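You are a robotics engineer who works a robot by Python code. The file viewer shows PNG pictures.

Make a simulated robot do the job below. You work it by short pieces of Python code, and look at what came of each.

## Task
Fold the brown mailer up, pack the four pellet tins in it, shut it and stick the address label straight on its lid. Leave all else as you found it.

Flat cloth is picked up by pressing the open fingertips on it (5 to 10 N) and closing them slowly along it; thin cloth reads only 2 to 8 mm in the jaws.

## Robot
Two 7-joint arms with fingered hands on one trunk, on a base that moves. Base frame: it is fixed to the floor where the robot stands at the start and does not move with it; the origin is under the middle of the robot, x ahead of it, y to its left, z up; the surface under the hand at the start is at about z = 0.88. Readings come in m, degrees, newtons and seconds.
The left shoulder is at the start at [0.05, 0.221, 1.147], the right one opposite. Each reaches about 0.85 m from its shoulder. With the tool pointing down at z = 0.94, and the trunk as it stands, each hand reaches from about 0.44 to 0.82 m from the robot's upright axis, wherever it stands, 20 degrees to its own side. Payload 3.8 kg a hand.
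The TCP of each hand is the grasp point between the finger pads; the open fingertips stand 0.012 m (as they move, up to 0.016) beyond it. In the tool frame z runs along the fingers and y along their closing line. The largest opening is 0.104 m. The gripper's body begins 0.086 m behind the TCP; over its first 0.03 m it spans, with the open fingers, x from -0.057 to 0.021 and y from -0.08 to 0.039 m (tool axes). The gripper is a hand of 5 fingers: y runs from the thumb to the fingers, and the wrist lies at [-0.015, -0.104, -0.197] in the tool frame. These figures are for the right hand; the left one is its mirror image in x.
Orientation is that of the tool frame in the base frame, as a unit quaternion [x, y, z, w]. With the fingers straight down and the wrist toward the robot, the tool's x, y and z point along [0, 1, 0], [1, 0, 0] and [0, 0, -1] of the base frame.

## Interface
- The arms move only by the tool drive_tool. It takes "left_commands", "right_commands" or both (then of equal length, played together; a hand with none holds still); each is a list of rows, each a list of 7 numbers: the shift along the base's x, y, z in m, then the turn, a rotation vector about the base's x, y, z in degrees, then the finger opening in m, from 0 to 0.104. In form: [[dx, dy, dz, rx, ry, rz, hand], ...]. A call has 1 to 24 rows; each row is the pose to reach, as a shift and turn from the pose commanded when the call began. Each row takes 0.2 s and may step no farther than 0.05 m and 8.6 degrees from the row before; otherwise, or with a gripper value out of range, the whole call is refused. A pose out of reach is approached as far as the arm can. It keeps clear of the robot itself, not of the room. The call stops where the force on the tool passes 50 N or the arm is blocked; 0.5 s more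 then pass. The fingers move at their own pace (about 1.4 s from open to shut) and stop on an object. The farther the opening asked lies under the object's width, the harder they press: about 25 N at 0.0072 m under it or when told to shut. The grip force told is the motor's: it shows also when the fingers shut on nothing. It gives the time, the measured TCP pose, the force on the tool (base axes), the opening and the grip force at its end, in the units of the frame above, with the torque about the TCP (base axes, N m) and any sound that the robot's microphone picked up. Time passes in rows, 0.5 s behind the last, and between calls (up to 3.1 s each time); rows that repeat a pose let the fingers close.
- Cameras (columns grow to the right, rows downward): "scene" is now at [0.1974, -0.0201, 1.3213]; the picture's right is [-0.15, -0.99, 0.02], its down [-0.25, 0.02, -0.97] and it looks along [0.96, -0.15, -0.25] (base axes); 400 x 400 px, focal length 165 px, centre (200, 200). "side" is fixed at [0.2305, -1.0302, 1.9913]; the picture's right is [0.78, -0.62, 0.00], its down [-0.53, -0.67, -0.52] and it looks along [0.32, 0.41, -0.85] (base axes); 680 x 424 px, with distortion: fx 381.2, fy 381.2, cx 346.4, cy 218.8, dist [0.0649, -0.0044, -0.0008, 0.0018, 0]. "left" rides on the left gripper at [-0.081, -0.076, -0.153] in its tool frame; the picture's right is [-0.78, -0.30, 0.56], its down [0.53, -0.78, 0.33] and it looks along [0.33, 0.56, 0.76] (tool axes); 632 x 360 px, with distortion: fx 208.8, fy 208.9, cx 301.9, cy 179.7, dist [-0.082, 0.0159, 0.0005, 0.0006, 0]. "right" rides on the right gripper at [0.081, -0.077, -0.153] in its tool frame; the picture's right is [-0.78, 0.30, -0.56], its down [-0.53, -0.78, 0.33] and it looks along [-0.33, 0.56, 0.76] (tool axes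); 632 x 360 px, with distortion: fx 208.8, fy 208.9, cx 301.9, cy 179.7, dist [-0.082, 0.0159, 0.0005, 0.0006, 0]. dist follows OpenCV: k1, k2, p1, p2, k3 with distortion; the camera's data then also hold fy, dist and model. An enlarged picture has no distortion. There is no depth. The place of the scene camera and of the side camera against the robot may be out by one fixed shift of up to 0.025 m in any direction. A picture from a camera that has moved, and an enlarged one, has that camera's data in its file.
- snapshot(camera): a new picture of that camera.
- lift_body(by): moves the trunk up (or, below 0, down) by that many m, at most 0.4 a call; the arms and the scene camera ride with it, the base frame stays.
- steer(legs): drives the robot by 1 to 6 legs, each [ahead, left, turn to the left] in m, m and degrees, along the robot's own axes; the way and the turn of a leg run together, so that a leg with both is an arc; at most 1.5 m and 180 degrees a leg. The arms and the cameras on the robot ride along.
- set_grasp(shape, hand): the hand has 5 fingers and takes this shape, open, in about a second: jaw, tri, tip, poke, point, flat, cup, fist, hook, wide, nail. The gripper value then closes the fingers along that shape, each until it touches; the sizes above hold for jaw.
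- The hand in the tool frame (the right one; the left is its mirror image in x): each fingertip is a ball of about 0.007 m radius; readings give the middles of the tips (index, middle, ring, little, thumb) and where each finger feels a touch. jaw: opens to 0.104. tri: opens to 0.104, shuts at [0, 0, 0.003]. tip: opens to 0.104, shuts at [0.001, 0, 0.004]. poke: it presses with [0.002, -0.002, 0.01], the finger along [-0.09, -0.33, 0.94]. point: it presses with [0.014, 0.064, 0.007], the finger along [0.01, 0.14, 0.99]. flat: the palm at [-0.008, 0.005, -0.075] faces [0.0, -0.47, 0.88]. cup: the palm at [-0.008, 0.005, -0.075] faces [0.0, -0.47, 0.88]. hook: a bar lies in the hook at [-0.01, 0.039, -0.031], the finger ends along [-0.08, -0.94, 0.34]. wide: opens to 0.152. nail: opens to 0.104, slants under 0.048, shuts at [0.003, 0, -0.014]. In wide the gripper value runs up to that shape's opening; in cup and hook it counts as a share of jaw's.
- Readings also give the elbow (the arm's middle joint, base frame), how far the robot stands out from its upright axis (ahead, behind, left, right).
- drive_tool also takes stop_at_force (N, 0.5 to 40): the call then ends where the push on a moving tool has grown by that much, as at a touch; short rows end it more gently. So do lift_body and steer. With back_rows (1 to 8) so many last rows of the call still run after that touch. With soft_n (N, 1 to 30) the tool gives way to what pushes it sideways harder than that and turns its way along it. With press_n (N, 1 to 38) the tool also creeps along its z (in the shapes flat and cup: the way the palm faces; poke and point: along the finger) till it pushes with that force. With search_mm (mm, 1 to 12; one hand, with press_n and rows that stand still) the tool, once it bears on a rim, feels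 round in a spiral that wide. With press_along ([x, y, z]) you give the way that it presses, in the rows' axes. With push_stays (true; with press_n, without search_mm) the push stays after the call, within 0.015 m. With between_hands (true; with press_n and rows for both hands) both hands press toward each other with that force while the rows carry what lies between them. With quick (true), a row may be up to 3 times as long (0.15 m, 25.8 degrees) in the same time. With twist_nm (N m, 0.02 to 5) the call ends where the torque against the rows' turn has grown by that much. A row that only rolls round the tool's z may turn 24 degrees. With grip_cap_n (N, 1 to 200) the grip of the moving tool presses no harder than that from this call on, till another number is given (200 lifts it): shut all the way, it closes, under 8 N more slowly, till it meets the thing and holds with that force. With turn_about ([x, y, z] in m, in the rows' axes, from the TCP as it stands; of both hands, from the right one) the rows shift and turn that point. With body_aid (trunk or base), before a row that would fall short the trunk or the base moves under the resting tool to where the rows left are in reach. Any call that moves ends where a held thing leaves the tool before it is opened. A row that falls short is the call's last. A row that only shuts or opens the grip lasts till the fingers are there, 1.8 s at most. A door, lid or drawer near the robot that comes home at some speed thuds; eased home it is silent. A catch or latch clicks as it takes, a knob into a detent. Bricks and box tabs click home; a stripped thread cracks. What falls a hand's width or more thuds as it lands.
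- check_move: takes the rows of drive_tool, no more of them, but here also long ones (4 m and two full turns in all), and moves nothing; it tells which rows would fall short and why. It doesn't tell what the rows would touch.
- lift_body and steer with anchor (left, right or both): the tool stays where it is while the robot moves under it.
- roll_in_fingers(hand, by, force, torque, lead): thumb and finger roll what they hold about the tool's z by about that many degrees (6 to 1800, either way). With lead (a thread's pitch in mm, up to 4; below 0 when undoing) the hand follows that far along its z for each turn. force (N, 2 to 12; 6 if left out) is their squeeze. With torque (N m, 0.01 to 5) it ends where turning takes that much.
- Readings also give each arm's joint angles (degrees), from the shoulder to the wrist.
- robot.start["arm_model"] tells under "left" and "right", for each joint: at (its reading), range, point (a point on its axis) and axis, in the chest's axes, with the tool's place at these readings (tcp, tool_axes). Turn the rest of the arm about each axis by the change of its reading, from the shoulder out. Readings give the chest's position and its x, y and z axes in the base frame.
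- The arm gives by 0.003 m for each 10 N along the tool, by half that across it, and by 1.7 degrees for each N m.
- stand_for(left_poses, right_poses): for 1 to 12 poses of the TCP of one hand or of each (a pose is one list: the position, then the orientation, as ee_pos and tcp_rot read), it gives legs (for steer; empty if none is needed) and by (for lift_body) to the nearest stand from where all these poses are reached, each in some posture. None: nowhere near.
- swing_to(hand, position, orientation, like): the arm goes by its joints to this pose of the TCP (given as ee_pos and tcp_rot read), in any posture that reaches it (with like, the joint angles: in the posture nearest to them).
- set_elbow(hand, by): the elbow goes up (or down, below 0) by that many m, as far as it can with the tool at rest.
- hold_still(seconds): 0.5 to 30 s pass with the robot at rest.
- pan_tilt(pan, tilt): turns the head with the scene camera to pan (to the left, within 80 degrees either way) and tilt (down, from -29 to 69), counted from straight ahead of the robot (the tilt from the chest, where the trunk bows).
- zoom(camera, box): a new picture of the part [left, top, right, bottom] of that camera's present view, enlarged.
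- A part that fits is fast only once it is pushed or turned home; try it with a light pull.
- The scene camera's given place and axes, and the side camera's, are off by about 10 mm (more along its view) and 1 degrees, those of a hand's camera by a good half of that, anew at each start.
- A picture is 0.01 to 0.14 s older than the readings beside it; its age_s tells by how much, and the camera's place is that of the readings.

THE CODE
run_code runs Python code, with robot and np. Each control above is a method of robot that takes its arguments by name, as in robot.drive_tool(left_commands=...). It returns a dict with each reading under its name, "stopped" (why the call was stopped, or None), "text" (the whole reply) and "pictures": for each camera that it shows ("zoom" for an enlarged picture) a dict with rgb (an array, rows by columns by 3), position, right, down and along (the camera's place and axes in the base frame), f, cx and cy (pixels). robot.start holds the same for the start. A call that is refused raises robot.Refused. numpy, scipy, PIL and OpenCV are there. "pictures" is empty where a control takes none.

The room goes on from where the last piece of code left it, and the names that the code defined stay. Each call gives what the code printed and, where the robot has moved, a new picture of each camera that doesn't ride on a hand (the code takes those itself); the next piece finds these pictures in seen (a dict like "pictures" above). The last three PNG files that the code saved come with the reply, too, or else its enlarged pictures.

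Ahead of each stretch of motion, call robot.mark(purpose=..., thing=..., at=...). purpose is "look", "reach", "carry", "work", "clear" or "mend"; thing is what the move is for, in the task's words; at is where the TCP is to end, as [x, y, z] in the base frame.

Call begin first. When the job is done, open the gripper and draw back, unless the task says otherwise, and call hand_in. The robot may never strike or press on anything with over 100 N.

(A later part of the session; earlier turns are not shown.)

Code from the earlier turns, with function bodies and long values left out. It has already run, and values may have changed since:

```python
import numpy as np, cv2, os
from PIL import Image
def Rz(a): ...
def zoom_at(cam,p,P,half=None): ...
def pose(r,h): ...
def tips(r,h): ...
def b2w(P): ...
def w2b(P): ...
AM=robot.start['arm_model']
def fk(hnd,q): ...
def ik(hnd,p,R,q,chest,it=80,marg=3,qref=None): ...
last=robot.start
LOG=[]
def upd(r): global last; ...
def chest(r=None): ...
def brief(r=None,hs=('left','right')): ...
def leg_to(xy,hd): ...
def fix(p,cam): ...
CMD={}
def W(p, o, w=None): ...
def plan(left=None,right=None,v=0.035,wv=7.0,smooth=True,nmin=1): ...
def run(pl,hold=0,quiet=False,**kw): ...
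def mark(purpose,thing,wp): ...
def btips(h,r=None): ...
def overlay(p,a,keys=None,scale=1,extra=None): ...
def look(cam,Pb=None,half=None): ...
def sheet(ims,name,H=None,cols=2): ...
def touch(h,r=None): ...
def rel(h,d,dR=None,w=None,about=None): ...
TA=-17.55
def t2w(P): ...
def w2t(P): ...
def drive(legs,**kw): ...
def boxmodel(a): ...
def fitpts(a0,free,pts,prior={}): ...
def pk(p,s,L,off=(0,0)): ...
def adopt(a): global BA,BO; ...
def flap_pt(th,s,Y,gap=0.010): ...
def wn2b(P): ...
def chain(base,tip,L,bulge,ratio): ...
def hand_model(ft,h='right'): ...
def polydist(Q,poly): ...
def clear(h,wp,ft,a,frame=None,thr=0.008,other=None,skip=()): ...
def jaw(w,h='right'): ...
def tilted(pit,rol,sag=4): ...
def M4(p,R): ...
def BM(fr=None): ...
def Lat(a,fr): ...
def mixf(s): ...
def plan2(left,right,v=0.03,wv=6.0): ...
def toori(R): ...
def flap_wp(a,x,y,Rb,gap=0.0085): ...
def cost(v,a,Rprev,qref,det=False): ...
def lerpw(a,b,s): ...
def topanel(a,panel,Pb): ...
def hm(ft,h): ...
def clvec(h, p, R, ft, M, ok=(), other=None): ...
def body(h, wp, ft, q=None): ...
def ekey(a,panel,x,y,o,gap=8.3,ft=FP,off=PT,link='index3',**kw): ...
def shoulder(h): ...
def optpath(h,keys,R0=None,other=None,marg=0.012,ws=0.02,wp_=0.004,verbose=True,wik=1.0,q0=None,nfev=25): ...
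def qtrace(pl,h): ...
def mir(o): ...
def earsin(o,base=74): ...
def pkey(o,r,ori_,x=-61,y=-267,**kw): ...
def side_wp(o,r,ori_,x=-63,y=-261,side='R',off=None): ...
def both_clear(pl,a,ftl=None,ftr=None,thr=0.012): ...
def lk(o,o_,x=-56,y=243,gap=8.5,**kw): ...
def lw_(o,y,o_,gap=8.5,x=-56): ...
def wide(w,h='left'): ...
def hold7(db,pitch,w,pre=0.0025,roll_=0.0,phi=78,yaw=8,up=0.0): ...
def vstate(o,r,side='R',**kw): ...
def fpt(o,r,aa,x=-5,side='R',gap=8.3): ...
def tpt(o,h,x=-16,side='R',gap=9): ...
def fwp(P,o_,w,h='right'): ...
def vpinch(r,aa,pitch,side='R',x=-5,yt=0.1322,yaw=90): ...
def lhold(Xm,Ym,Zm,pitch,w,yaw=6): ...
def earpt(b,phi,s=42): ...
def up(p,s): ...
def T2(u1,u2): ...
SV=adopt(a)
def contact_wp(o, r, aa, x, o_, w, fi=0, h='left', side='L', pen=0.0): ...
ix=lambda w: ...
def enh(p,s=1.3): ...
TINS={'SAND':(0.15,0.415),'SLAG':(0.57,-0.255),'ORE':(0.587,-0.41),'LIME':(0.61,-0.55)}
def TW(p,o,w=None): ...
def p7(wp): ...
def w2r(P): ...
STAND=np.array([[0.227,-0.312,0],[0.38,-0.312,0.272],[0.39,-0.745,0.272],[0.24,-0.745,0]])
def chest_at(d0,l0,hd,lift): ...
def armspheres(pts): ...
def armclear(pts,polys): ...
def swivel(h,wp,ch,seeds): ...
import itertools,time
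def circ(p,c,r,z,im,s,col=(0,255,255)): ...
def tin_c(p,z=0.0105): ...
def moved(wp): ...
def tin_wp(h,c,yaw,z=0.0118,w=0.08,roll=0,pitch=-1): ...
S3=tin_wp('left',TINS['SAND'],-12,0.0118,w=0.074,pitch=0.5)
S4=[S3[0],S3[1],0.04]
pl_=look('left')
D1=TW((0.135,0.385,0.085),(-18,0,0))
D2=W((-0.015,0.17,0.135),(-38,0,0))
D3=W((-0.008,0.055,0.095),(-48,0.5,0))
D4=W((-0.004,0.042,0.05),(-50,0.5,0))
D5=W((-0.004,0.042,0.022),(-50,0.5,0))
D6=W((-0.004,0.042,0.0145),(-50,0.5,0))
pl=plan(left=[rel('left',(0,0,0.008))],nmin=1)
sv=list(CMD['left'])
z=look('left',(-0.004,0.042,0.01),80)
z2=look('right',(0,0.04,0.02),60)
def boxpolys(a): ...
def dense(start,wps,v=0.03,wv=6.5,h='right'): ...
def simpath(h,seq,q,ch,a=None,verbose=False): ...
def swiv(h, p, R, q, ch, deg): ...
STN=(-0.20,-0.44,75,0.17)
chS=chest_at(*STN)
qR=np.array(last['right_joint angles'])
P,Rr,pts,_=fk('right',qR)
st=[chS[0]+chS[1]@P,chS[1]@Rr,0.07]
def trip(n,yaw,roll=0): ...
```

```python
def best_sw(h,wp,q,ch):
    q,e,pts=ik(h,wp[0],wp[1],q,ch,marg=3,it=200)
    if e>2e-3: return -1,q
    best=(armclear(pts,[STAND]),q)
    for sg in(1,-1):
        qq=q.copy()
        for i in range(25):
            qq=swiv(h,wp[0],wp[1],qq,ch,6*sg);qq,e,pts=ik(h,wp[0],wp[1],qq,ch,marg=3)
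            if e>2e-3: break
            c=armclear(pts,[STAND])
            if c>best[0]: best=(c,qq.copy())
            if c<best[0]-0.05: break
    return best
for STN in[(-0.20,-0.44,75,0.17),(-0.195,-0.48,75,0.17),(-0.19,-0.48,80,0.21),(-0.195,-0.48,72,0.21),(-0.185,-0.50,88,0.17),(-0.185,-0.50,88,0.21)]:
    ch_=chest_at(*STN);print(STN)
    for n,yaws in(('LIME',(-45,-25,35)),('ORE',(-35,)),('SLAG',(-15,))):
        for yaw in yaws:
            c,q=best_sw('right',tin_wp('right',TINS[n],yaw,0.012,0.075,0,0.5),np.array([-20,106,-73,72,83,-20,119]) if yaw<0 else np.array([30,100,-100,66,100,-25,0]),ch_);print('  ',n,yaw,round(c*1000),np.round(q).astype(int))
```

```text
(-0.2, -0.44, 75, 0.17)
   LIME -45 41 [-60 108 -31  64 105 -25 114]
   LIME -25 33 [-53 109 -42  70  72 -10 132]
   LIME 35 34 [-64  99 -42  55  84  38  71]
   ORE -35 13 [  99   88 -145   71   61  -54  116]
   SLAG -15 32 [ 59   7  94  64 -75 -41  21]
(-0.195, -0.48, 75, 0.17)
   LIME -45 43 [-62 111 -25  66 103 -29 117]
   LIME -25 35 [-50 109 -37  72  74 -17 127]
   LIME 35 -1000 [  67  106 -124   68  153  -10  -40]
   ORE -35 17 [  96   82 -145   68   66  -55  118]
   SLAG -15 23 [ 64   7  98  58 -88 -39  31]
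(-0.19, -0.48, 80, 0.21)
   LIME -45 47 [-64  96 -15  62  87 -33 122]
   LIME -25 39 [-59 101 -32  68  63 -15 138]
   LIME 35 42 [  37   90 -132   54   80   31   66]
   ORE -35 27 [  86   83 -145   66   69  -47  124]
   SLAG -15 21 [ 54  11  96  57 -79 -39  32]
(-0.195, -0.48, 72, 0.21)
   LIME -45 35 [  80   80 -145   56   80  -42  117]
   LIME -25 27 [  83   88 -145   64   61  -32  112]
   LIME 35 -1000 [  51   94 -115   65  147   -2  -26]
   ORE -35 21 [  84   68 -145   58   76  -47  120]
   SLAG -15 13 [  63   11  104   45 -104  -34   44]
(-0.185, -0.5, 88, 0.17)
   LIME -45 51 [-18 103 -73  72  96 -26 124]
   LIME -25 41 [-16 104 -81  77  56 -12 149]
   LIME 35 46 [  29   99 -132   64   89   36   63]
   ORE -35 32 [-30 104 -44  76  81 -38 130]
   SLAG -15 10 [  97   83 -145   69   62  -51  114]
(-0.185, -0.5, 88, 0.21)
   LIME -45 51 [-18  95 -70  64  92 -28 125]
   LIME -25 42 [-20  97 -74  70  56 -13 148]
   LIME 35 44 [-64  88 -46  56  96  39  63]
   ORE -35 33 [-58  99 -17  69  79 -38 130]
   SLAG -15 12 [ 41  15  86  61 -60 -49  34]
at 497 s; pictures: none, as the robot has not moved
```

```python
def trip(n,yaw,zc=0.21):
    c=TINS[n]
    return [W((-0.012,-0.045,0.125),(45,0,0),0.07),TW((0.15,-0.12,0.19),(28,0,0),0.07),TW((0.33,-0.17,zc),(0,0,0),0.075),TW((0.50,-0.2+0.35*(c[1]+0.2),zc-0.02),(yaw*0.7,0,0),0.075),tin_wp('right',c,yaw,0.08,0.075,0,0.5),tin_wp('right',c,yaw,0.012,0.075,0,0.5)]
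DROP=W((-0.006,-0.038,0.016),(45,0.5,0),0.07)
YW={'LIME':-48,'ORE':-38,'SLAG':-28}
for STN in[(-0.175,-0.40,88,0.15),(-0.175,-0.44,88,0.15),(-0.175,-0.40,88,0.20),(-0.175,-0.36,88,0.15),(-0.175,-0.40,88,0.10)]:
    ch_=chest_at(*STN);print(STN)
    c,q=best_sw('right',tin_wp('right',TINS['ORE'],YW['ORE'],0.012,0.075,0,0.5),np.array([-20,106,-73,72,83,-30,119]),ch_)
    seq=dense(DROP,trip('ORE',YW['ORE']));o,qs=simpath('right',seq[::-1]+[DROP],q,ch_);qb=qs[-1];print('   at box',np.round(qb).astype(int),'el',np.round(w2t(ik('right',DROP[0],DROP[1],qb,ch_)[2][3]),2))
    for n in('SLAG','ORE','LIME'):
        o,qs=simpath('right',dense(DROP,trip(n,YW[n])),qb,ch_);print('  ',n,'err %.4f'%o[:,0].max(),np.round(o[:,1:].min(0)*1000),'qmin',np.round(qs.min(0)).astype(int),'qmax',np.round(qs.max(0)).astype(int),'step',np.round(np.abs(np.diff(qs,axis=0)).max()))
```

```text
(-0.175, -0.4, 88, 0.15)
   at box [-64 142  21 115  45 -53 140] el [ 0.23 -0.18  0.5 ]
   SLAG err 0.0428 [-15.  68.  -8.  92.  77.] qmin [ -64   58   15   84   39 -111   93] qmax [-30 146  70 140  69 -58 139] step 17.0
   ORE err 0.0430 [-32.  53.  -8.  92.  64.] qmin [ -65   40   15   86   28 -111   87] qmax [-30 146  73 140  69 -58 139] step 17.0
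   LIME err 0.0442 [-32.  39.  -9.  91.  45.] qmin [ -65   31   15   74   26 -110   77] qmax [-31 146  79 140  69 -58 139] step 18.0
(-0.175, -0.44, 88, 0.15)
   at box [-60 146  17 111  50 -44 138] el [ 0.22 -0.22  0.52]
   SLAG err 0.0076 [20. 68. -8. 96. 77.] qmin [-65  96 -57  79  54 -88 116] qmax [ 19 146  27 142  76 -56 134] step 15.0
   ORE err 0.0200 [36. 53. -8. 94. 64.] qmin [-60 107 -87  85  54 -85 120] qmax [ 21 146  26 143  79 -41 135] step 14.0
   LIME err 0.0202 [52. 39. -9. 94. 45.] qmin [ -60  109 -114   76   54  -86  114] qmax [ 32 146  26 143  85 -30 135] step 15.0
(-0.175, -0.4, 88, 0.2)
   at box [-63 142  14 114  39 -43 145] el [ 0.23 -0.18  0.56]
   SLAG err 0.0385 [30. 68. -8. 85. 77.] qmin [-63  92 -62  76  43 -98 124] qmax [ 12 145  23 143  73 -48 145] step 33.0
   ORE err 0.0387 [-31.  53.  -8.  85.  64.] qmin [ -63   38   11   79   22 -107   87] qmax [-37 145  64 142  60 -48 145] step 17.0
   LIME err 0.0389 [-31.  39.  -9.  85.  45.] qmin [ -64   32   11   66   25 -105   82] qmax [-38 145  71 142  60 -48 145] step 17.0
(-0.175, -0.36, 88, 0.15)
   at box [-65 135  22 122  39 -59 141] el [ 0.25 -0.16  0.49]
   SLAG err 0.0642 [33. 68. -8. 75. 77.] qmin [ -65   93  -77   88   44 -110  116] qmax [ 26 140  58 142  77 -47 140] step 55.0
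   ORE err 0.0645 [-31.  53.  -8.  75.  64.] qmin [ -65   34   19   87   25 -113   81] qmax [-36 138  75 142  67 -65 140] step 17.0
   LIME err 0.0653 [-34.  39.  -9.  75.  45.] qmin [ -65   28   19   71   26 -113   72] qmax [-37 138  81 141  68 -65 140] step 17.0
(-0.175, -0.4, 88, 0.1)
   at box [-65 133  33 119  47 -68 130] el [ 0.26 -0.19  0.43]
   SLAG err 0.0589 [19. 68. -8. 72. 77.] qmin [ -64   98  -76   91   51 -112  108] qmax [ 38 135  72 141  83 -56 126] step 42.0
   ORE err 0.0391 [25. 53. -8. 72. 64.] qmin [ -59  100 -103   92   51 -109  109] qmax [ 46 138  53 143  79 -46 126] step 32.0
   LIME err 0.0401 [27. 39. -9. 72. 45.] qmin [ -59   94 -122   80   51 -114  100] qmax [ 62 144  65 142  79 -41 126] step 46.0
at 497 s; pictures: none, as the robot has not moved
```

```python
rng=np.random.default_rng(0)
names=['l0','hd','lift','sw','ybox','m_d','m_l','m_z','m_y','yS','yO','yL']
lo=np.array([-0.54,72,0.08,-25,50,0.27,-0.2,0.17,-20,-50,-55,-55.]);hi=np.array([-0.38,92,0.22,30,95,0.40,-0.08,0.27,70,65,60,55.])
def d0_of(hd): return -(0.135*max(np.cos(np.radians(hd)),0)+0.13*np.sin(np.radians(hd))+0.042)
def trip2(n,x):
    c=TINS[n];yaw={'SLAG':x['yS'],'ORE':x['yO'],'LIME':x['yL']}[n]
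    return [W((-0.014,-0.035,0.125),(x['ybox'],0,0),0.06),TW((0.135,-0.13,0.5*(0.16+x['m_z'])),(0.7*x['ybox']+0.3*x['m_y'],0,0),0.065),TW((x['m_d'],x['m_l'],x['m_z']),(x['m_y'],0,0),0.075),TW((0.51,-0.2+0.35*(c[1]+0.2),x['m_z']-0.02),(0.6*yaw+0.4*x['m_y'],0,0),0.075),tin_wp('right',c,yaw,0.08,0.075,0,0.5),tin_wp('right',c,yaw,0.012,0.075,0,0.5)]
RG=AM['right']['rg']
def simfast(seq,q,ch):
    ca=9;es=0;qs=[q]
    for p,R,w in seq:
        q,e,pts=ik('right',p,R,q,ch,marg=1,it=12);es=max(es,e);qs.append(q);ca=min(ca,armclear(pts,[STAND]))
    qs=np.array(qs);return es,ca,np.minimum(qs-RG[:,0],RG[:,1]-qs).min(),np.abs(np.diff(qs,axis=0)).max(),qs
def evalx(v,full=False):
    x=dict(zip(names,v));ch_=chest_at(d0_of(x['hd']),x['l0'],x['hd'],x['lift']);D=W((-0.008,-0.035,0.016),(x['ybox'],0.5,0),0.06)
    qb,e,_=ik('right',D[0],D[1],np.array([45,35,-35,80,60,-70,-10.]),ch_,it=200);qb=swiv('right',D[0],D[1],qb,ch_,x['sw']);sc=[]
    if e>1e-3: return -1
    for n in('LIME','ORE','SLAG'):
        es,ca,lm,stp,qs=simfast(dense(D,trip2(n,x),v=0.045,wv=8),qb,ch_)
        s=ca-5*max(es-0.001,0)-0.003*max(9-lm,0)-0.002*max(stp-16,0)-0.001*max(14-np.abs(qs[:,5]).min(),0);sc.append(s)
        if full: print(n,round(es,4),round(ca*1000),round(lm),round(stp),np.round(qs[0]).astype(int),np.round(qs[-1]).astype(int),'j6min',round(np.abs(qs[:,5]).min()))
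        elif s<-0.02: return s
    return min(sc)
t0=time.time();POP=[]
while time.time()-t0<45:
    v=lo+(hi-lo)*rng.random(12);POP.append((evalx(v),v))
POP.sort(key=lambda t:-t[0]);print(len(POP))
for s,v in POP[:6]: print(round(s,3),np.round(v,2))
evalx(POP[0][1],True)
```

```text
170
0.029 [ -0.53  88.65   0.19 -11.83  89.44   0.28  -0.16   0.19  20.53  41.58 -28.48 -49.28]
0.01 [ -0.49  81.15   0.12 -14.78  58.85   0.32  -0.16   0.26  34.45  50.03 -43.66 -50.7 ]
0.002 [ -0.45  84.04   0.21 -21.03  72.5    0.37  -0.18   0.21 -14.34  33.48 -44.91 -11.54]
-0.001 [ -0.5   86.96   0.15 -22.41  54.39   0.31  -0.1    0.21   4.66  11.51 -17.02 -21.11]
-0.002 [ -0.53  91.74   0.19 -18.2   88.16   0.3   -0.17   0.25  48.16  47.29 -39.29  27.23]
-0.002 [ -0.45  79.4    0.16 -24.08  57.42   0.34  -0.13   0.18  37.27  46.74 -22.02   2.35]
LIME 0.0001 48 10 11 [ 32  40 -44  77  33 -48  30] [ 11  98 -90  69  88 -37 128] j6min 37
ORE 0.0001 31 10 11 [ 32  40 -44  77  33 -48  30] [  5  96 -67  76  65 -45 128] j6min 44
SLAG 0.0001 34 10 12 [ 32  40 -44  77  33 -48  30] [  2  91 -56  69  60  -9  68] j6min 8
at 497 s; pictures: none, as the robot has not moved
```

```python
bs,bv=POP[0];t0=time.time();n_=0
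while time.time()-t0<50:
    v=np.clip(bv+(hi-lo)*rng.normal(size=12)*0.09*(rng.random(12)<0.5),lo,hi);s=evalx(v);n_+=1
    if s>bs: bs,bv=s,v
print(n_,round(bs,3),dict(zip(names,np.round(bv,3).tolist())));evalx(bv,True)
```

```text
109 0.032 {'l0': -0.54, 'hd': 90.808, 'lift': 0.188, 'sw': -24.837, 'ybox': 81.405, 'm_d': 0.29, 'm_l': -0.176, 'm_z': 0.179, 'm_y': 4.86, 'yS': 35.438, 'yO': 18.882, 'yL': -51.427}
LIME 0.0001 58 12 11 [ 43  46 -62  77  32 -48  51] [  31   99 -107   69   87  -40  128] j6min 40
ORE 0.0001 33 12 12 [ 43  46 -62  77  32 -48  51] [  55  106 -120   82   21  -16  124] j6min 16
SLAG 0.0001 32 12 11 [ 43  46 -62  77  32 -48  51] [ 26  92 -80  70  50 -14  84] j6min 14
at 497 s; pictures: none, as the robot has not moved
```

```python
XP=dict(l0=-0.53,hd=90,lift=0.19,ybox=80,m_d=0.30,m_l=-0.175,m_z=0.20,m_y=10,yS=15,yO=-30,yL=-48)
STN=(-0.178,XP['l0'],XP['hd'],XP['lift']);chS=chest_at(*STN)
def carry_over(wp,ch0,ch1): return [ch1[0]+ch1[1]@ch0[1].T@(wp[0]-ch0[0]),ch1[1]@ch0[1].T@wp[1],wp[2]]
PK=TW((0.16,-0.13,0.355),(62,0,0),0.07);PKnow=carry_over(PK,chS,chest());print(np.round(w2t(PKnow[0]),3),toori(Rz(-TA)@PKnow[1]))
plR=plan(right=[PKnow]);qs=qtrace(plR,'right');qp=qs[-1]
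for n in('SLAG',):
    T_=trip2(n,XP);first=[TW((0.33,-0.18,0.27),(35,0,0),0.075)]+T_[3:]
    o,q1=simpath('right',dense(PK,first),qp,chS,verbose=True)
    D=W((-0.008,-0.035,0.016),(XP['ybox'],0.5,0),0.06)
    o,q2=simpath('right',dense(T_[-1],T_[-2::-1]+[D]),q1[-1],chS,verbose=True)
q=q2[-1]
for n in('ORE','LIME'):
    T_=trip2(n,XP);o,q1=simpath('right',dense(D,T_),q,chS);print(n,'err %.4f'%o[:,0].max(),np.round(o[:,1:].min(0)*1000),np.round(q1.min(0)),np.round(q1.max(0)),np.round(q1[-1]))
    o,q2=simpath('right',dense(T_[-1],T_[-2::-1]+[D]),q1[-1],chS);q=q2[-1];print('  back',np.round(q))
```

```text
[-0.023 -0.289  0.221] [-24.4  -3.   -1.6]
right 9 rows worst 0.0 qmin [ 46  63 -32 123  63 -96  23] qmax [ 51  82 -27 131  69 -82  67] end [ 46  82 -27 131  63 -96  67] maxstep 6.0
[ 185 -138  342] [ 41  91 -26 131  65 -89  71] el [ 335 -493  474] err 0.000 arm 148 hand-stand 238 hand-box 69 arm-box 286 wall 443
[ 211 -146  330] [ 39  99 -29 131  66 -82  74] el [ 334 -519  504] err 0.000 arm 178 hand-stand 210 hand-box 71 arm-box 276 wall 417
[ 236 -154  317] [ 38 105 -33 131  66 -77  77] el [ 330 -537  525] err 0.000 arm 199 hand-stand 184 hand-box 84 arm-box 267 wall 391
[ 262 -161  304] [ 38 109 -37 130  66 -73  80] el [ 326 -549  538] err 0.000 arm 213 hand-stand 160 hand-box 104 arm-box 259 wall 366
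[ 287 -168  291] [ 38 111 -41 129  65 -70  82] el [ 322 -557  547] err 0.000 arm 223 hand-stand 139 hand-box 129 arm-box 252 wall 340
[ 313 -175  279] [ 37 113 -45 127  64 -68  85] el [ 320 -561  552] err 0.000 arm 215 hand-stand 121 hand-box 148 arm-box 246 wall 315
[ 339 -182  266] [ 37 114 -48 124  63 -65  86] el [ 319 -564  555] err 0.000 arm 196 hand-stand 107 hand-box 154 arm-box 242 wall 290
[ 366 -188  254] [ 36 115 -51 121  62 -63  87] el [ 318 -565  556] err 0.000 arm 176 hand-stand 98 hand-box 149 arm-box 241 wall 263
[ 395 -193  242] [ 35 114 -53 117  61 -61  88] el [ 319 -563  555] err 0.000 arm 156 hand-stand 89 hand-box 151 arm-box 243 wall 235
[ 424 -198  231] [ 35 114 -55 112  61 -59  88] el [ 320 -560  551] err 0.000 arm 137 hand-stand 84 hand-box 158 arm-box 247 wall 208
[ 451 -204  219] [ 34 112 -57 108  61 -57  88] el [ 323 -556  546] err 0.000 arm 121 hand-stand 76 hand-box 170 arm-box 254 wall 180
[ 477 -209  205] [ 33 111 -58 103  61 -56  88] el [ 325 -551  539] err 0.000 arm 107 hand-stand 73 hand-box 184 arm-box 261 wall 155
[ 498 -216  191] [ 32 109 -60  98  61 -55  89] el [ 328 -545  531] err 0.000 arm 95 hand-stand 73 hand-box 200 arm-box 269 wall 132
[ 516 -225  173] [ 31 107 -62  95  61 -52  90] el [ 330 -541  524] err 0.000 arm 82 hand-stand 63 hand-box 215 arm-box 278 wall 115
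[ 534 -237  151] [ 30 106 -65  91  60 -47  90] el [ 331 -538  518] err 0.000 arm 67 hand-stand 48 hand-box 233 arm-box 294 wall 97
[ 550 -248  126] [ 29 104 -68  87  59 -42  90] el [ 333 -533  509] err 0.000 arm 56 hand-stand 38 hand-box 252 arm-box 310 wall 81
[ 561 -257   99] [ 28 102 -71  83  57 -38  91] el [ 335 -526  496] err 0.000 arm 50 hand-stand 34 hand-box 266 arm-box 322 wall 70
[ 564 -259   72] [ 27  98 -72  80  55 -35  93] el [ 336 -518  480] err 0.000 arm 40 hand-stand 33 hand-box 268 arm-box 320 wall 67
[ 564 -259   43] [ 26  94 -73  76  52 -33  96] el [ 336 -509  460] err 0.000 arm 28 hand-stand 39 hand-box 269 arm-box 316 wall 67
[ 564 -259   12] [ 25  89 -74  71  49 -32  98] el [ 335 -499  437] err 0.000 arm 16 hand-stand 53 hand-box 270 arm-box 314 wall 67
[ 564 -259   43] [ 26  94 -73  76  52 -33  96] el [ 336 -509  460] err 0.000 arm 28 hand-stand 39 hand-box 269 arm-box 316 wall 67
[ 564 -259   72] [ 27  98 -72  80  55 -35  93] el [ 336 -518  479] err 0.000 arm 40 hand-stand 33 hand-box 268 arm-box 320 wall 67
[ 561 -257  100] [ 28 102 -71  83  57 -38  91] el [ 335 -527  497] err 0.000 arm 50 hand-stand 34 hand-box 266 arm-box 323 wall 70
[ 551 -249  131] [ 30 105 -68  88  60 -42  89] el [ 332 -535  512] err 0.000 arm 59 hand-stand 41 hand-box 252 arm-box 311 wall 80
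[ 535 -237  159] [ 31 107 -65  92  61 -48  89] el [ 330 -540  521] err 0.000 arm 72 hand-stand 54 hand-box 234 arm-box 295 wall 96
[ 517 -225  177] [ 32 108 -62  95  61 -52  89] el [ 329 -542  525] err 0.000 arm 85 hand-stand 66 hand-box 216 arm-box 279 wall 114
[ 498 -216  183] [ 32 107 -60  98  60 -56  92] el [ 329 -541  525] err 0.000 arm 90 hand-stand 70 hand-box 197 arm-box 262 wall 133
[ 474 -209  188] [ 33 107 -58 102  58 -60  95] el [ 330 -540  524] err 0.000 arm 97 hand-stand 66 hand-box 175 arm-box 243 wall 157
[ 445 -202  192] [ 33 106 -56 106  57 -65  99] el [ 330 -539  522] err 0.000 arm 106 hand-stand 65 hand-box 150 arm-box 223 wall 186
[ 413 -196  195] [ 33 105 -55 111  56 -70 102] el [ 331 -535  518] err 0.000 arm 120 hand-stand 66 hand-box 125 arm-box 204 wall 218
[ 380 -190  197] [ 34 103 -52 115  54 -76 106] el [ 333 -529  510] err 0.000 arm 135 hand-stand 65 hand-box 103 arm-box 189 wall 250
[ 348 -185  199] [ 34 100 -50 118  53 -82 109] el [ 335 -520  498] err 0.000 arm 147 hand-stand 70 hand-box 86 arm-box 177 wall 282
[ 319 -179  200] [ 34  96 -49 120  52 -88 112] el [ 336 -508  481] err 0.000 arm 154 hand-stand 84 hand-box 76 arm-box 169 wall 312
[ 293 -173  200] [ 35  92 -47 122  50 -92 113] el [ 336 -498  467] err 0.000 arm 142 hand-stand 95 hand-box 75 arm-box 168 wall 338
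[ 266 -169  199] [ 34  91 -47 126  48 -91 110] el [ 335 -494  462] err 0.000 arm 136 hand-stand 109 hand-box 76 arm-box 177 wall 365
[ 239 -166  198] [ 34  89 -47 129  46 -91 108] el [ 335 -490  455] err 0.000 arm 130 hand-stand 123 hand-box 72 arm-box 188 wall 392
[ 213 -164  195] [ 34  87 -48 131  44 -91 105] el [ 334 -484  447] err 0.000 arm 122 hand-stand 140 hand-box 67 arm-box 197 wall 417
[ 188 -161  193] [ 34  85 -48 133  41 -90 102] el [ 332 -478  437] err 0.000 arm 113 hand-stand 157 hand-box 40 arm-box 202 wall 440
[ 166 -156  189] [ 34  83 -48 134  39 -89  98] el [ 330 -472  427] err 0.000 arm 105 hand-stand 176 hand-box 14 arm-box 204 wall 461
[ 149 -148  186] [ 34  81 -49 134  38 -86  93] el [ 328 -466  419] err 0.000 arm 97 hand-stand 196 hand-box -3 arm-box 203 wall 479
[ 138 -136  182] [ 35  79 -49 133  37 -83  88] el [ 326 -461  412] err 0.000 arm 92 hand-stand 216 hand-box -5 arm-box 197 wall 491
[ 132 -117  177] [ 35  76 -50 129  36 -80  82] el [ 322 -452  402] err 0.000 arm 84 hand-stand 235 hand-box -3 arm-box 185 wall 500
[125 -86 171] [ 37  71 -50 123  36 -78  76] el [ 312 -434  382] err 0.000 arm 72 hand-stand 257 hand-box 3 arm-box 167 wall 507
[118 -50 163] [ 40  64 -51 115  35 -76  68] el [ 297 -411  364] err 0.000 arm 66 hand-stand 282 hand-box 27 arm-box 147 wall 514
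[112 -13 154] [ 43  58 -52 106  35 -73  62] el [ 280 -389  350] err 0.000 arm 69 hand-stand 295 hand-box 36 arm-box 122 wall 520
[109  16 142] [ 45  54 -53  98  36 -69  55] el [ 265 -372  342] err 0.000 arm 76 hand-stand 306 hand-box 41 arm-box 101 wall 523
[108  32 129] [ 46  51 -54  93  37 -65  50] el [ 257 -364  337] err 0.000 arm 81 hand-stand 307 hand-box 41 arm-box 86 wall 524
[109  33 112] [ 45  51 -54  91  36 -62  49] el [ 255 -365  332] err 0.000 arm 81 hand-stand 299 hand-box 38 arm-box 78 wall 522
[111  34  85] [ 43  50 -55  88  34 -58  50] el [ 250 -366  324] err 0.000 arm 81 hand-stand 289 hand-box 29 arm-box 58 wall 521
[113  34  52] [ 41  48 -56  84  32 -54  50] el [ 243 -367  314] err 0.000 arm 82 hand-stand 276 hand-box 22 arm-box 34 wall 519
[114  33  16] [ 39  45 -58  79  29 -49  51] el [ 233 -366  301] err 0.000 arm 84 hand-stand 262 hand-box 19 arm-box 16 wall 518
ORE err 0.0000 [30. 47. -4. 35. 61.] [ 24.  48. -85.  75.  32. -92.  49.] [ 46. 113. -45. 134.  69. -46. 127.] [ 24.  96. -85.  75.  66. -46. 127.]
  back [ 38.  45. -55.  79.  29. -50.  50.]
LIME err 0.0001 [54. 33. -7. 35. 45.] [  27.   47. -106.   69.   31.  -92.   48.] [ 44. 121. -42. 134.  86. -37. 127.] [  28.   99. -106.   69.   86.  -37.  127.]
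  back [ 37.  44. -53.  79.  28. -50.  49.]
at 497 s; pictures: none, as the robot has not moved
```

```python
def trip3(n,yaw,ybox=62,bx=(-0.010,-0.035)):
    c=TINS[n]
    return [W((bx[0]-0.004,bx[1],0.115),(ybox,0,0),0.06),TW((0.10,-0.075,0.205),(ybox-6,0,0),0.065),TW((0.19,-0.155,0.262),(40,0,0),0.07),TW((0.36,-0.185,0.255),(0.3*yaw+12,0,0),0.075),TW((0.52,-0.2+0.45*(c[1]+0.2),0.205),(0.75*yaw+3,0,0),0.075),tin_wp('right',c,yaw,0.085,0.075,0,0.5),tin_wp('right',c,yaw,0.012,0.075,0,0.5)]
D=W((-0.010,-0.035,0.016),(62,0.5,0),0.06)
for sw in(0,-12,-24):
  for yS in(20,38,-25):
    q=swiv('right',PK[0],PK[1],qp,chS,sw);print('sw',sw,'yS',yS)
    for i,(n,yw_) in enumerate((('SLAG',yS),('ORE',-30),('LIME',-48))):
        T_=trip3(n,yw_);o,q1=simpath('right',dense(PK,T_[3:]) if i==0 else dense(D,T_),q,chS)
        o2,q2=simpath('right',dense(T_[-1],T_[-2::-1]+[D]),q1[-1],chS);q=q2[-1];o=np.vstack([o,o2]);qq=np.vstack([q1,q2])
        print('  ',n,'err %.4f'%o[:,0].max(),np.round(o[:,1:].min(0)*1000),'lim',round(np.minimum(qq-RG[:,0],RG[:,1]-qq).min()),'step',round(np.abs(np.diff(qq,axis=0)).max()),np.round(q1[-1]),np.round(q))
```

```text
sw 0 yS 20
   SLAG err 0.0000 [19. 36. 21. 40. 68.] lim 10 step 8 [ 26.  90. -77.  71.  49. -27.  95.] [ 38.  40. -55.  78.  19. -63.  69.]
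   ORE err 0.0000 [31. 49. 19. 41. 61.] lim 10 step 9 [ 22.  96. -84.  75.  66. -46. 127.] [ 36.  39. -52.  78.  17. -63.  67.]
   LIME err 0.0001 [54. 58. 20. 42. 45.] lim 10 step 9 [  27.   99. -105.   69.   86.  -37.  127.] [ 35.  38. -49.  78.  16. -63.  66.]
sw 0 yS 38
   SLAG err 0.0002 [32. 55. 21. 40. 65.] lim 10 step 8 [ 30.  91. -84.  69.  55. -11.  76.] [ 38.  40. -55.  78.  19. -63.  69.]
   ORE err 0.0000 [31. 49. 19. 41. 61.] lim 10 step 9 [ 23.  96. -84.  75.  66. -46. 127.] [ 36.  39. -52.  78.  17. -63.  68.]
   LIME err 0.0001 [54. 58. 20. 42. 45.] lim 10 step 9 [  27.   99. -105.   69.   86.  -37.  127.] [ 35.  38. -49.  78.  16. -63.  66.]
sw 0 yS -25
   SLAG err 0.0000 [ 1. 66. 21. 40. 77.] lim 10 step 8 [ 24.  76. -57.  58.  54. -64. 112.] [ 38.  40. -55.  78.  19. -63.  69.]
   ORE err 0.0000 [31. 49. 19. 41. 61.] lim 10 step 9 [ 22.  96. -84.  75.  66. -46. 127.] [ 36.  39. -51.  78.  17. -63.  67.]
   LIME err 0.0001 [54. 58. 20. 42. 45.] lim 10 step 9 [  27.   99. -105.   69.   86.  -37.  127.] [ 35.  38. -49.  78.  16. -63.  66.]
sw -12 yS 20
   SLAG err 0.0000 [20. 36. 21. 44. 68.] lim 10 step 8 [  77.   90. -128.   71.   49.  -27.   95.] [  70.   44. -104.   78.   36.  -53.   92.]
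   ORE err 0.0002 [26. 49. 19. 44. 61.] lim 9 step 9 [  89.  100. -138.   75.   58.  -53.  122.] [  71.   44. -105.   78.   36.  -52.   92.]
   LIME err 0.0001 [19. 58. 20. 44. 45.] lim 5 step 10 [ 106.  119. -142.   69.   52.  -60.  115.] [  70.   44. -104.   78.   36.  -53.   92.]
sw -12 yS 38
   SLAG err 0.0001 [31. 55. 21. 44. 65.] lim 10 step 13 [  82.   92. -135.   69.   56.  -12.   73.] [  70.   44. -104.   78.   36.  -52.   92.]
   ORE err 0.0002 [26. 49. 19. 44. 61.] lim 8 step 9 [  89.  100. -139.   75.   58.  -53.  122.] [  71.   44. -106.   78.   36.  -52.   93.]
   LIME err 0.0001 [18. 58. 20. 44. 45.] lim 5 step 10 [ 107.  119. -142.   69.   52.  -61.  115.] [  70.   44. -104.   78.   36.  -52.   92.]
sw -12 yS -25
   SLAG err 0.0000 [10. 66. 21. 44. 77.] lim 10 step 8 [  68.   77. -116.   58.   69.  -57.  117.] [  70.   44. -104.   78.   36.  -53.   92.]
   ORE err 0.0002 [26. 49. 19. 44. 61.] lim 9 step 9 [  89.  100. -138.   75.   58.  -53.  122.] [  71.   44. -106.   78.   36.  -52.   93.]
   LIME err 0.0001 [19. 58. 20. 44. 45.] lim 5 step 10 [ 106.  119. -142.   69.   52.  -60.  115.] [  70.   44. -104.   78.   36.  -53.   92.]
sw -24 yS 20
   SLAG err 0.0002 [-34.  36.  21.  58.  68.] lim 1 step 14 [ 165.  139. -145.   71.   19.  -54.   39.] [  91.   34. -140.   78.   47.  -41.  110.]
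   ORE err 0.0000 [-34.  49.  19.  58.  61.] lim 1 step 8 [ 144.  132. -143.   75.   21.  -74.   93.] [  91.   34. -140.   78.   47.  -41.  110.]
   LIME err 0.0000 [-30.  58.  20.  58.  45.] lim 1 step 8 [ 139.  140. -127.   69.   18.  -76.   92.] [  91.   34. -140.   78.   47.  -41.  110.]
sw -24 yS 38
   SLAG err 0.0002 [-33.  55.  21.  58.  65.] lim 1 step 11 [ 161.  137. -142.   69.   37.  -47.   14.] [  91.   34. -140.   78.   47.  -41.  110.]
   ORE err 0.0000 [-34.  49.  19.  58.  61.] lim 1 step 8 [ 144.  132. -143.   75.   21.  -74.   93.] [  91.   34. -140.   78.   47.  -41.  110.]
   LIME err 0.0000 [-30.  58.  20.  58.  45.] lim 1 step 8 [ 139.  140. -127.   69.   18.  -76.   92.] [  91.   34. -140.   78.   47.  -41.  110.]
sw -24 yS -25
   SLAG err 0.0001 [14. 66. 21. 53. 77.] lim 1 step 11 [  87.   73. -146.   58.   79.  -51.  119.] [  85.   39. -129.   78.   44.  -45.  103.]
   ORE err 0.0217 [-9. 49. 19. 53. 61.] lim 7 step 8 [ 123.  124. -140.   80.   37.  -67.  102.] [  84.   39. -127.   78.   43.  -46.  102.]
   LIME err 0.0000 [-29.  58.  20.  53.  45.] lim 10 step 8 [ 129.  134. -133.   69.   30.  -72.  100.] [  85.   39. -129.   78.   44.  -45.  103.]
at 497 s; pictures: none, as the robot has not moved
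```

```python
k0=rel('left',(0,0,0.002),w=0.064)
pa=plan(left=[k0],nmin=3);sv=list(CMD['left']);CMD['left']=list(pa['left'][-1])
LP=TW((-0.10,0.27,0.17),(-25,0,0),0.064)
pb=plan(left=[W((-0.008,0.045,0.06),(-50,0,0),0.064),W((-0.025,0.06,0.125),(-47,0,0),0.064),LP],right=[PKnow],v=0.033);CMD['left']=sv
pl={'left':pa['left']+pb['left'],'right':[list(CMD['right'])]*3+pb['right']}
qtrace(pl,'left');both_clear(pl,SV)
mark('clear','yellow pellet tin (SAND)',LP)
r=run(pl)
z=look('side',(0,0,0.03),45);Image.fromarray(enh(z,1.5)).save('a.png');print(r['stands out'])
```

```text
left 14 rows worst 0.0001 qmin [  2  22 -44  77  57 -85 -22] qmax [ 54  71   9 141  72 -65  19] end [  2  71   9 141  72 -74  19] maxstep 25.0
[-4. 42. 15.] {'ring3-base': 6, 'middle3-base': 2, 'thumb3-base': 2, 'index3-base': 2, 'ring3-bench': 8, 'middle3-bench': 4, 'thumb3-bench': 4, 'index3-bench': 4} [-102. -208.  210.] {}
[-4. 42. 16.] {'ring3-base': 7, 'middle3-base': 3, 'thumb3-base': 3, 'index3-base': 3, 'ring3-bench': 9, 'middle3-bench': 5, 'thumb3-bench': 5, 'index3-bench': 5} [-102. -208.  210.] {}
[-4. 42. 16.] {'ring3-base': 7, 'middle3-base': 3, 'thumb3-base': 4, 'index3-base': 4, 'ring3-bench': 9, 'middle3-bench': 5, 'thumb3-bench': 6, 'index3-bench': 6} [-102. -208.  210.] {}
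t 502.7 stopped: None
left box [-219.8  203.3  168.7] F(box) [0.2 1.  0. ] w 0.064 gf 0.1 wide q [1.7, 66.9, 10.6, 141.1, 70.2, -77.4, 16.8]
right box [-146.5 -357.2  220.6] F(box) [ 0.5  0.5 -0.1] w 0.0725 gf 0.1 jaw q [44.6, 82.9, -25.4, 131.2, 63.6, -95.2, 67.2]
  > left joints allow a turn about the tool's z of: [200.0, -10.0]
  > right joints allow a turn about the tool's z of: [20.0, -220.0]
[0.471, 0.333, 0.571, 0.581]
at 503 s; pictures: scene, side, a.png
```

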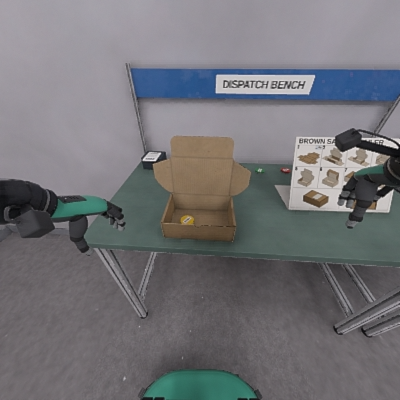

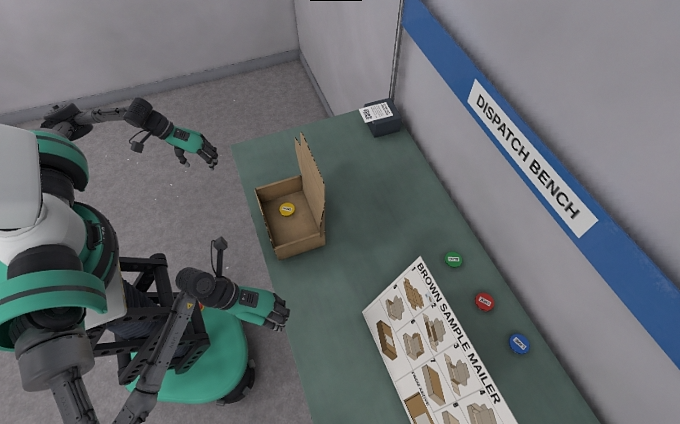

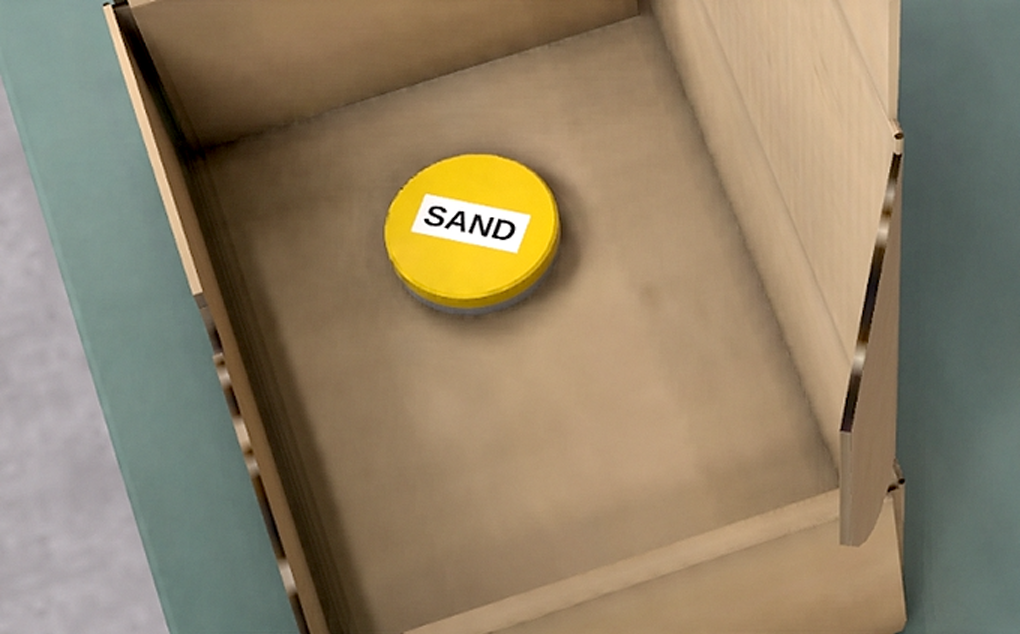

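```python
def sweep(leg,dz=0,n=12,a=None):
    x,y,h=last['robot x, y, heading'];BP=boxpolys(a or SV);res=[]
    for hn in('right','left'):
        p,R=pose(last,hn);C_,rad,nm=hm(jaw(0.07,hn),hn);pts=fk(hn,np.array(last[hn+'_joint angles']))[2]@chest()[1].T+chest()[0];Ca,ra=armspheres(pts)
        Q0=(np.vstack([p+C_@R.T,Ca])-[x,y,-dz])@Rz(h);rr=np.r_[rad,ra];m=[9,9,9]
        for s in np.linspace(0,1,n+1):
            th=np.radians(leg[2])*s;V=np.eye(2) if abs(th)<1e-6 else np.array([[np.sin(th),-(1-np.cos(th))],[1-np.cos(th),np.sin(th)]])/th
            d=Rz(h)[:2,:2]@V@np.array(leg[:2])*s;Q=w2t(Q0@Rz(h+leg[2]*s).T+[x+d[0],y+d[1],0])
            m=np.minimum(m,[(polydist(Q,STAND)-rr).min(),min((polydist(Q,P_)-rr).min() for P_ in BP.values()),(np.where(Q[:,0]>0,Q[:,2],np.hypot(Q[:,0],Q[:,2]))-rr).min()])
            if hn=='right':
                B=w2t(np.array([x+d[0],y+d[1],0.88]));Tq=np.array([[0.135,0.13,0],[0.135,-0.13,0],[-0.2,0.13,0],[-0.2,-0.13,0]])@Rz(h+leg[2]*s-TA).T+B
                res.append((-Tq[:,0].max(),min(np.hypot(B[0]-0.042,B[1]+0.876),np.hypot(B[0]-0.04,B[1]-0.445))))
        print(hn,'stand,box,bench',np.round(m*1000))
    print('trunk to edge, axis to legs',np.round(np.min(res,0)*1000))
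leg=leg_to(t2w(np.array([STN[0],STN[1],0])),TA+STN[2]);print(leg);sweep(leg,dz=0.11)
ps=look('side',(0,0,0.06),62);pc=look('scene',(0,0,0.12),62)
Image.fromarray(overlay(dict(ps,rgb=enh(ps,1)),SV,['base','f','oL','oR','l','t','dL','dR'],scale=2.2)).save('a.png');Image.fromarray(overlay(dict(pc,rgb=enh(pc,1)),SV,['f','oL','oR','l','t','dL','dR'],scale=2.6)).save('b.png')
```

```text
[-0.23625347073105094, -0.6355336037130183, 86.45]
right stand,box,bench [119.  58. 317.]
left stand,box,bench [672. 221. 273.]
trunk to edge, axis to legs [ 48. 410.]
at 503 s; pictures: a.png, b.png
```

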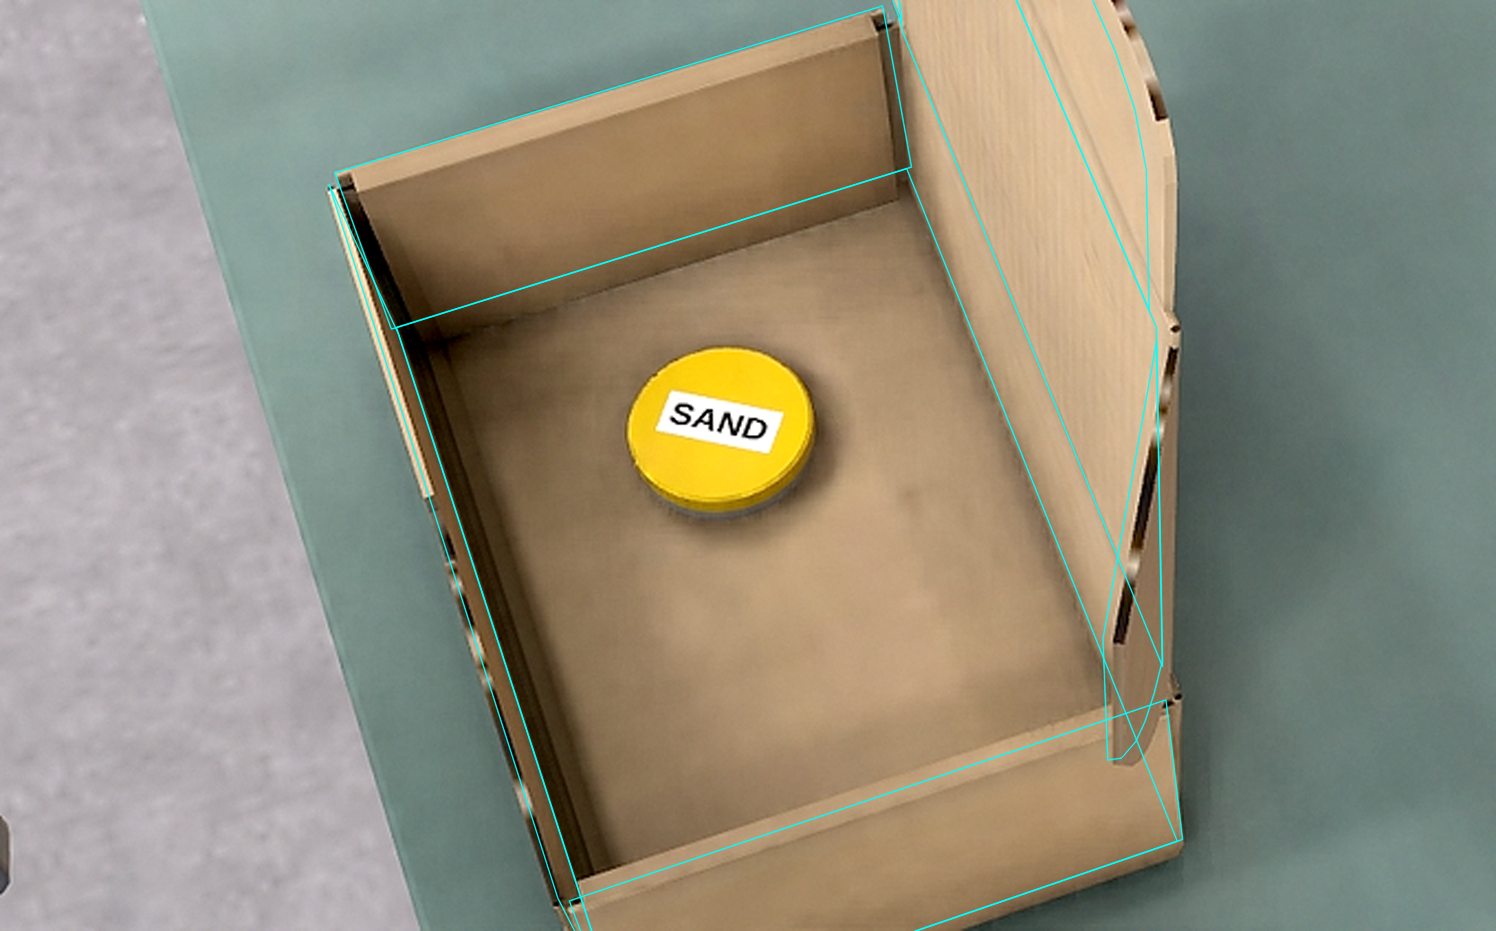

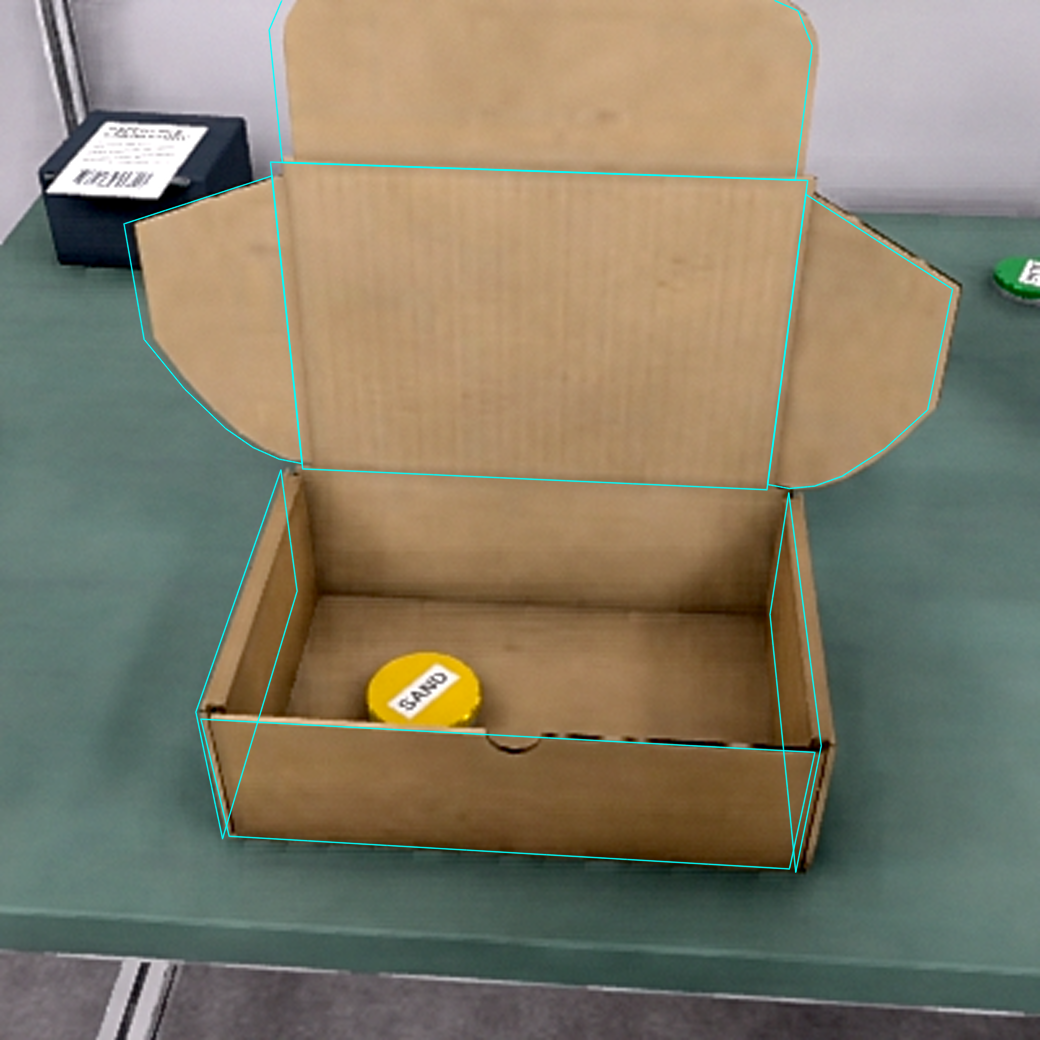

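```python
P1=pk(ps,2.2,[(1181,852,'base',79.5,-122),(1180,700,'oR',79.5,-198.5),(557,908,'oR',-79.5,-198.5),(337,176,'oL',-79.5,198.5),(884,10,'oL',79.5,198.5),(1176,322,'l',308,-109),(1120,643,'dR',278,-178)])
P2=pk(pc,2.6,[(808,871,'base',-79.5,-122),(229,836,'base',-79.5,122),(830,744,'oR',-79.5,-198.5),(204,710,'oL',-79.5,198.5),(961,287,'dR',278,-178),(133,224,'dL',278,178),(222,716,'f',-154.5,113)])
a=fitpts(SV,['x','y','yaw','b','f','dR'],P1+P2);SV=adopt(a)
robot.mark(purpose='reach',thing='green pellet tin (SLAG)',at=[float(v) for v in t2w(np.array([*TINS['SLAG'],0.012]))])
r=upd(robot.lift_body(by=0.11));print(r['stopped'],r['chest position'],r['chest axes'],r['right_ee_pos'],r['right_joint angles'])
if not r['stopped']:
    r=drive([leg_to(t2w(np.array([STN[0],STN[1],0])),TA+STN[2])]);brief()
    x,y,h=last['robot x, y, heading'];print(w2t(np.array([x,y,0.88])),h-TA,np.round(w2t(chest()[0]),3),np.round(w2t(chS[0]),3),np.round(w2t(pose(last,'right')[0]),3))
```

```text
{'x': 0.2, 'y': -2.8, 'yaw': -0.0, 'b': 86.1, 'f': 88.4, 'dR': 30.0} err [1.8 3.4 3.9 1.  1.1 1.1 0.1 1.6 1.4 1.  0.9 1.3 1.3 0.4]
None [-0.0996, -0.231, 1.3436] [[0.9705, -0.2411, -0.0058], [0.2411, 0.9705, 0.0], [0.0056, -0.0014, 1.0]] [0.2419, -0.6628, 1.2094] [36.6, 74.1, -19.2, 128.2, 57.6, -100.7, 63.5]
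t 509.8 stopped: None
left box [-533.9 -220.5  278.1] F(box) [ 0.2 -0.4  0.3] w 0.064 gf 0.0 wide q [4.4, 68.6, 3.5, 138.5, 69.7, -75.4, 17.4]
right box [  25.2 -157.6  331.2] F(box) [ 0.  -0.7  0.7] w 0.0725 gf 0.1 jaw q [36.7, 74.1, -19.1, 128.3, 57.7, -100.8, 63.5]
  > cut short: leg 1
[-0.1726 -0.5129  0.0007] 92.35 [-0.171 -0.539  0.464] [-0.178 -0.56   0.464] [ 0.147 -0.092  0.331]
at 510 s; pictures: scene, side
```

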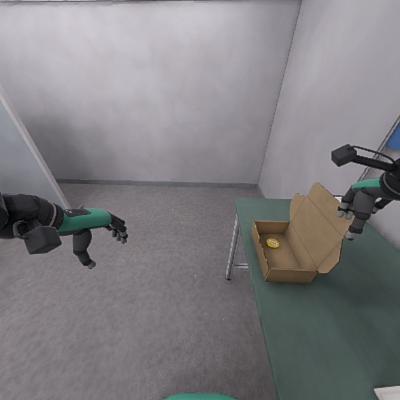

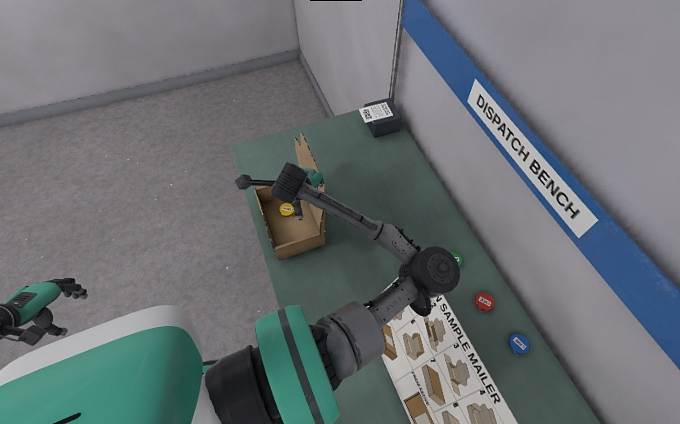

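```python
print(last['text']); print([k for k in last.keys() if 'left' not in k and 'right' not in k])
print(LOG[-2]['text'][-600:])
for r_ in LOG:
    if 'cut short' in r_['text']: print(r_['t'])
pl_=look('left');pr=look('right');pc=look('scene');sheet([up(pl_,1.4),up(pr,1.4),up(pc,1.4)],'a.png',H=500)
```

```text
t: 509.8
left_ee_pos: [-0.0884, -0.4183, 1.1574]
left_tcp_rot: [0.377, 0.926, 0.002, 0.0]
left_wrist_force: [0.1, -0.4, 0.3]
left_torque: [0.0, -0.01, -0.01]
left_gripper_width: 0.064
left_gripper_force: 0.0
left_shape: wide
left_fingertips: [[-0.0063, 0.0383, 0.0042], [0.0101, 0.0396, 0.004], [0.0268, 0.0384, -0.0004], [0.0428, 0.0416, -0.012], [0.0005, -0.0398, 0.0032]]
left_joint angles: [4.4, 68.6, 3.5, 138.5, 69.7, -75.4, 17.4]
left_elbow: [-0.4289, -0.6538, 1.2438]
right_ee_pos: [0.4636, -0.5274, 1.2105]
right_tcp_rot: [0.367, 0.93, -0.029, 0.002]
right_wrist_force: [-0.2, -0.7, 0.7]
right_torque: [0.02, 0.03, 0.02]
right_gripper_width: 0.0725
right_gripper_force: 0.1
right_shape: jaw
right_fingertips: [[0.0061, 0.0414, 0.0043], [-0.0107, 0.0419, 0.0041], [-0.0279, 0.0421, 0.0004], [-0.0427, 0.0444, -0.013], [-0.0001, -0.0438, 0.0024]]
right_joint angles: [36.7, 74.1, -19.1, 128.3, 57.7, -100.8, 63.5]
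right_elbow: [0.5365, -0.8811, 1.2881]
trunk travel left (down, up): [-0.414, 0.042]
robot x, y, heading: [0.0318, -0.8318, 74.8]
stands out: [0.47, 0.362, 0.573, 0.574]
chest position: [0.0252, -0.8575, 1.3431]
chest axes: [[0.2644, 0.9644, -0.006], [-0.9644, 0.2644, -0.0009], [0.0007, 0.0061, 1.0]]
head pan, tilt: [-0.1, 35.9]
cut short: leg 1
['stopped', 'text', 't', 'robot x, y, heading', 'stands out', 'chest position', 'chest axes', 'head pan, tilt', 'cut short', 'pictures']
 0.0725
right_gripper_force: 0.1
right_shape: jaw
right_fingertips: [[0.0061, 0.0414, 0.0043], [-0.0107, 0.0419, 0.0041], [-0.0279, 0.0421, 0.0004], [-0.0427, 0.0444, -0.013], [-0.0001, -0.0438, 0.0024]]
right_joint angles: [36.6, 74.1, -19.2, 128.2, 57.6, -100.7, 63.5]
right_elbow: [-0.1098, -0.743, 1.2924]
trunk travel left (down, up): [-0.416, 0.041]
robot x, y, heading: [-0.073, -0.2383, -14.0]
stands out: [0.47, 0.333, 0.572, 0.575]
chest position: [-0.0996, -0.231, 1.3436]
chest axes: [[0.9705, -0.2411, -0.0058], [0.2411, 0.9705, 0.0], [0.0056, -0.0014, 1.0]]
head pan, tilt: [-0.1, 35.9]
509.8
at 510 s; pictures: a.png
```

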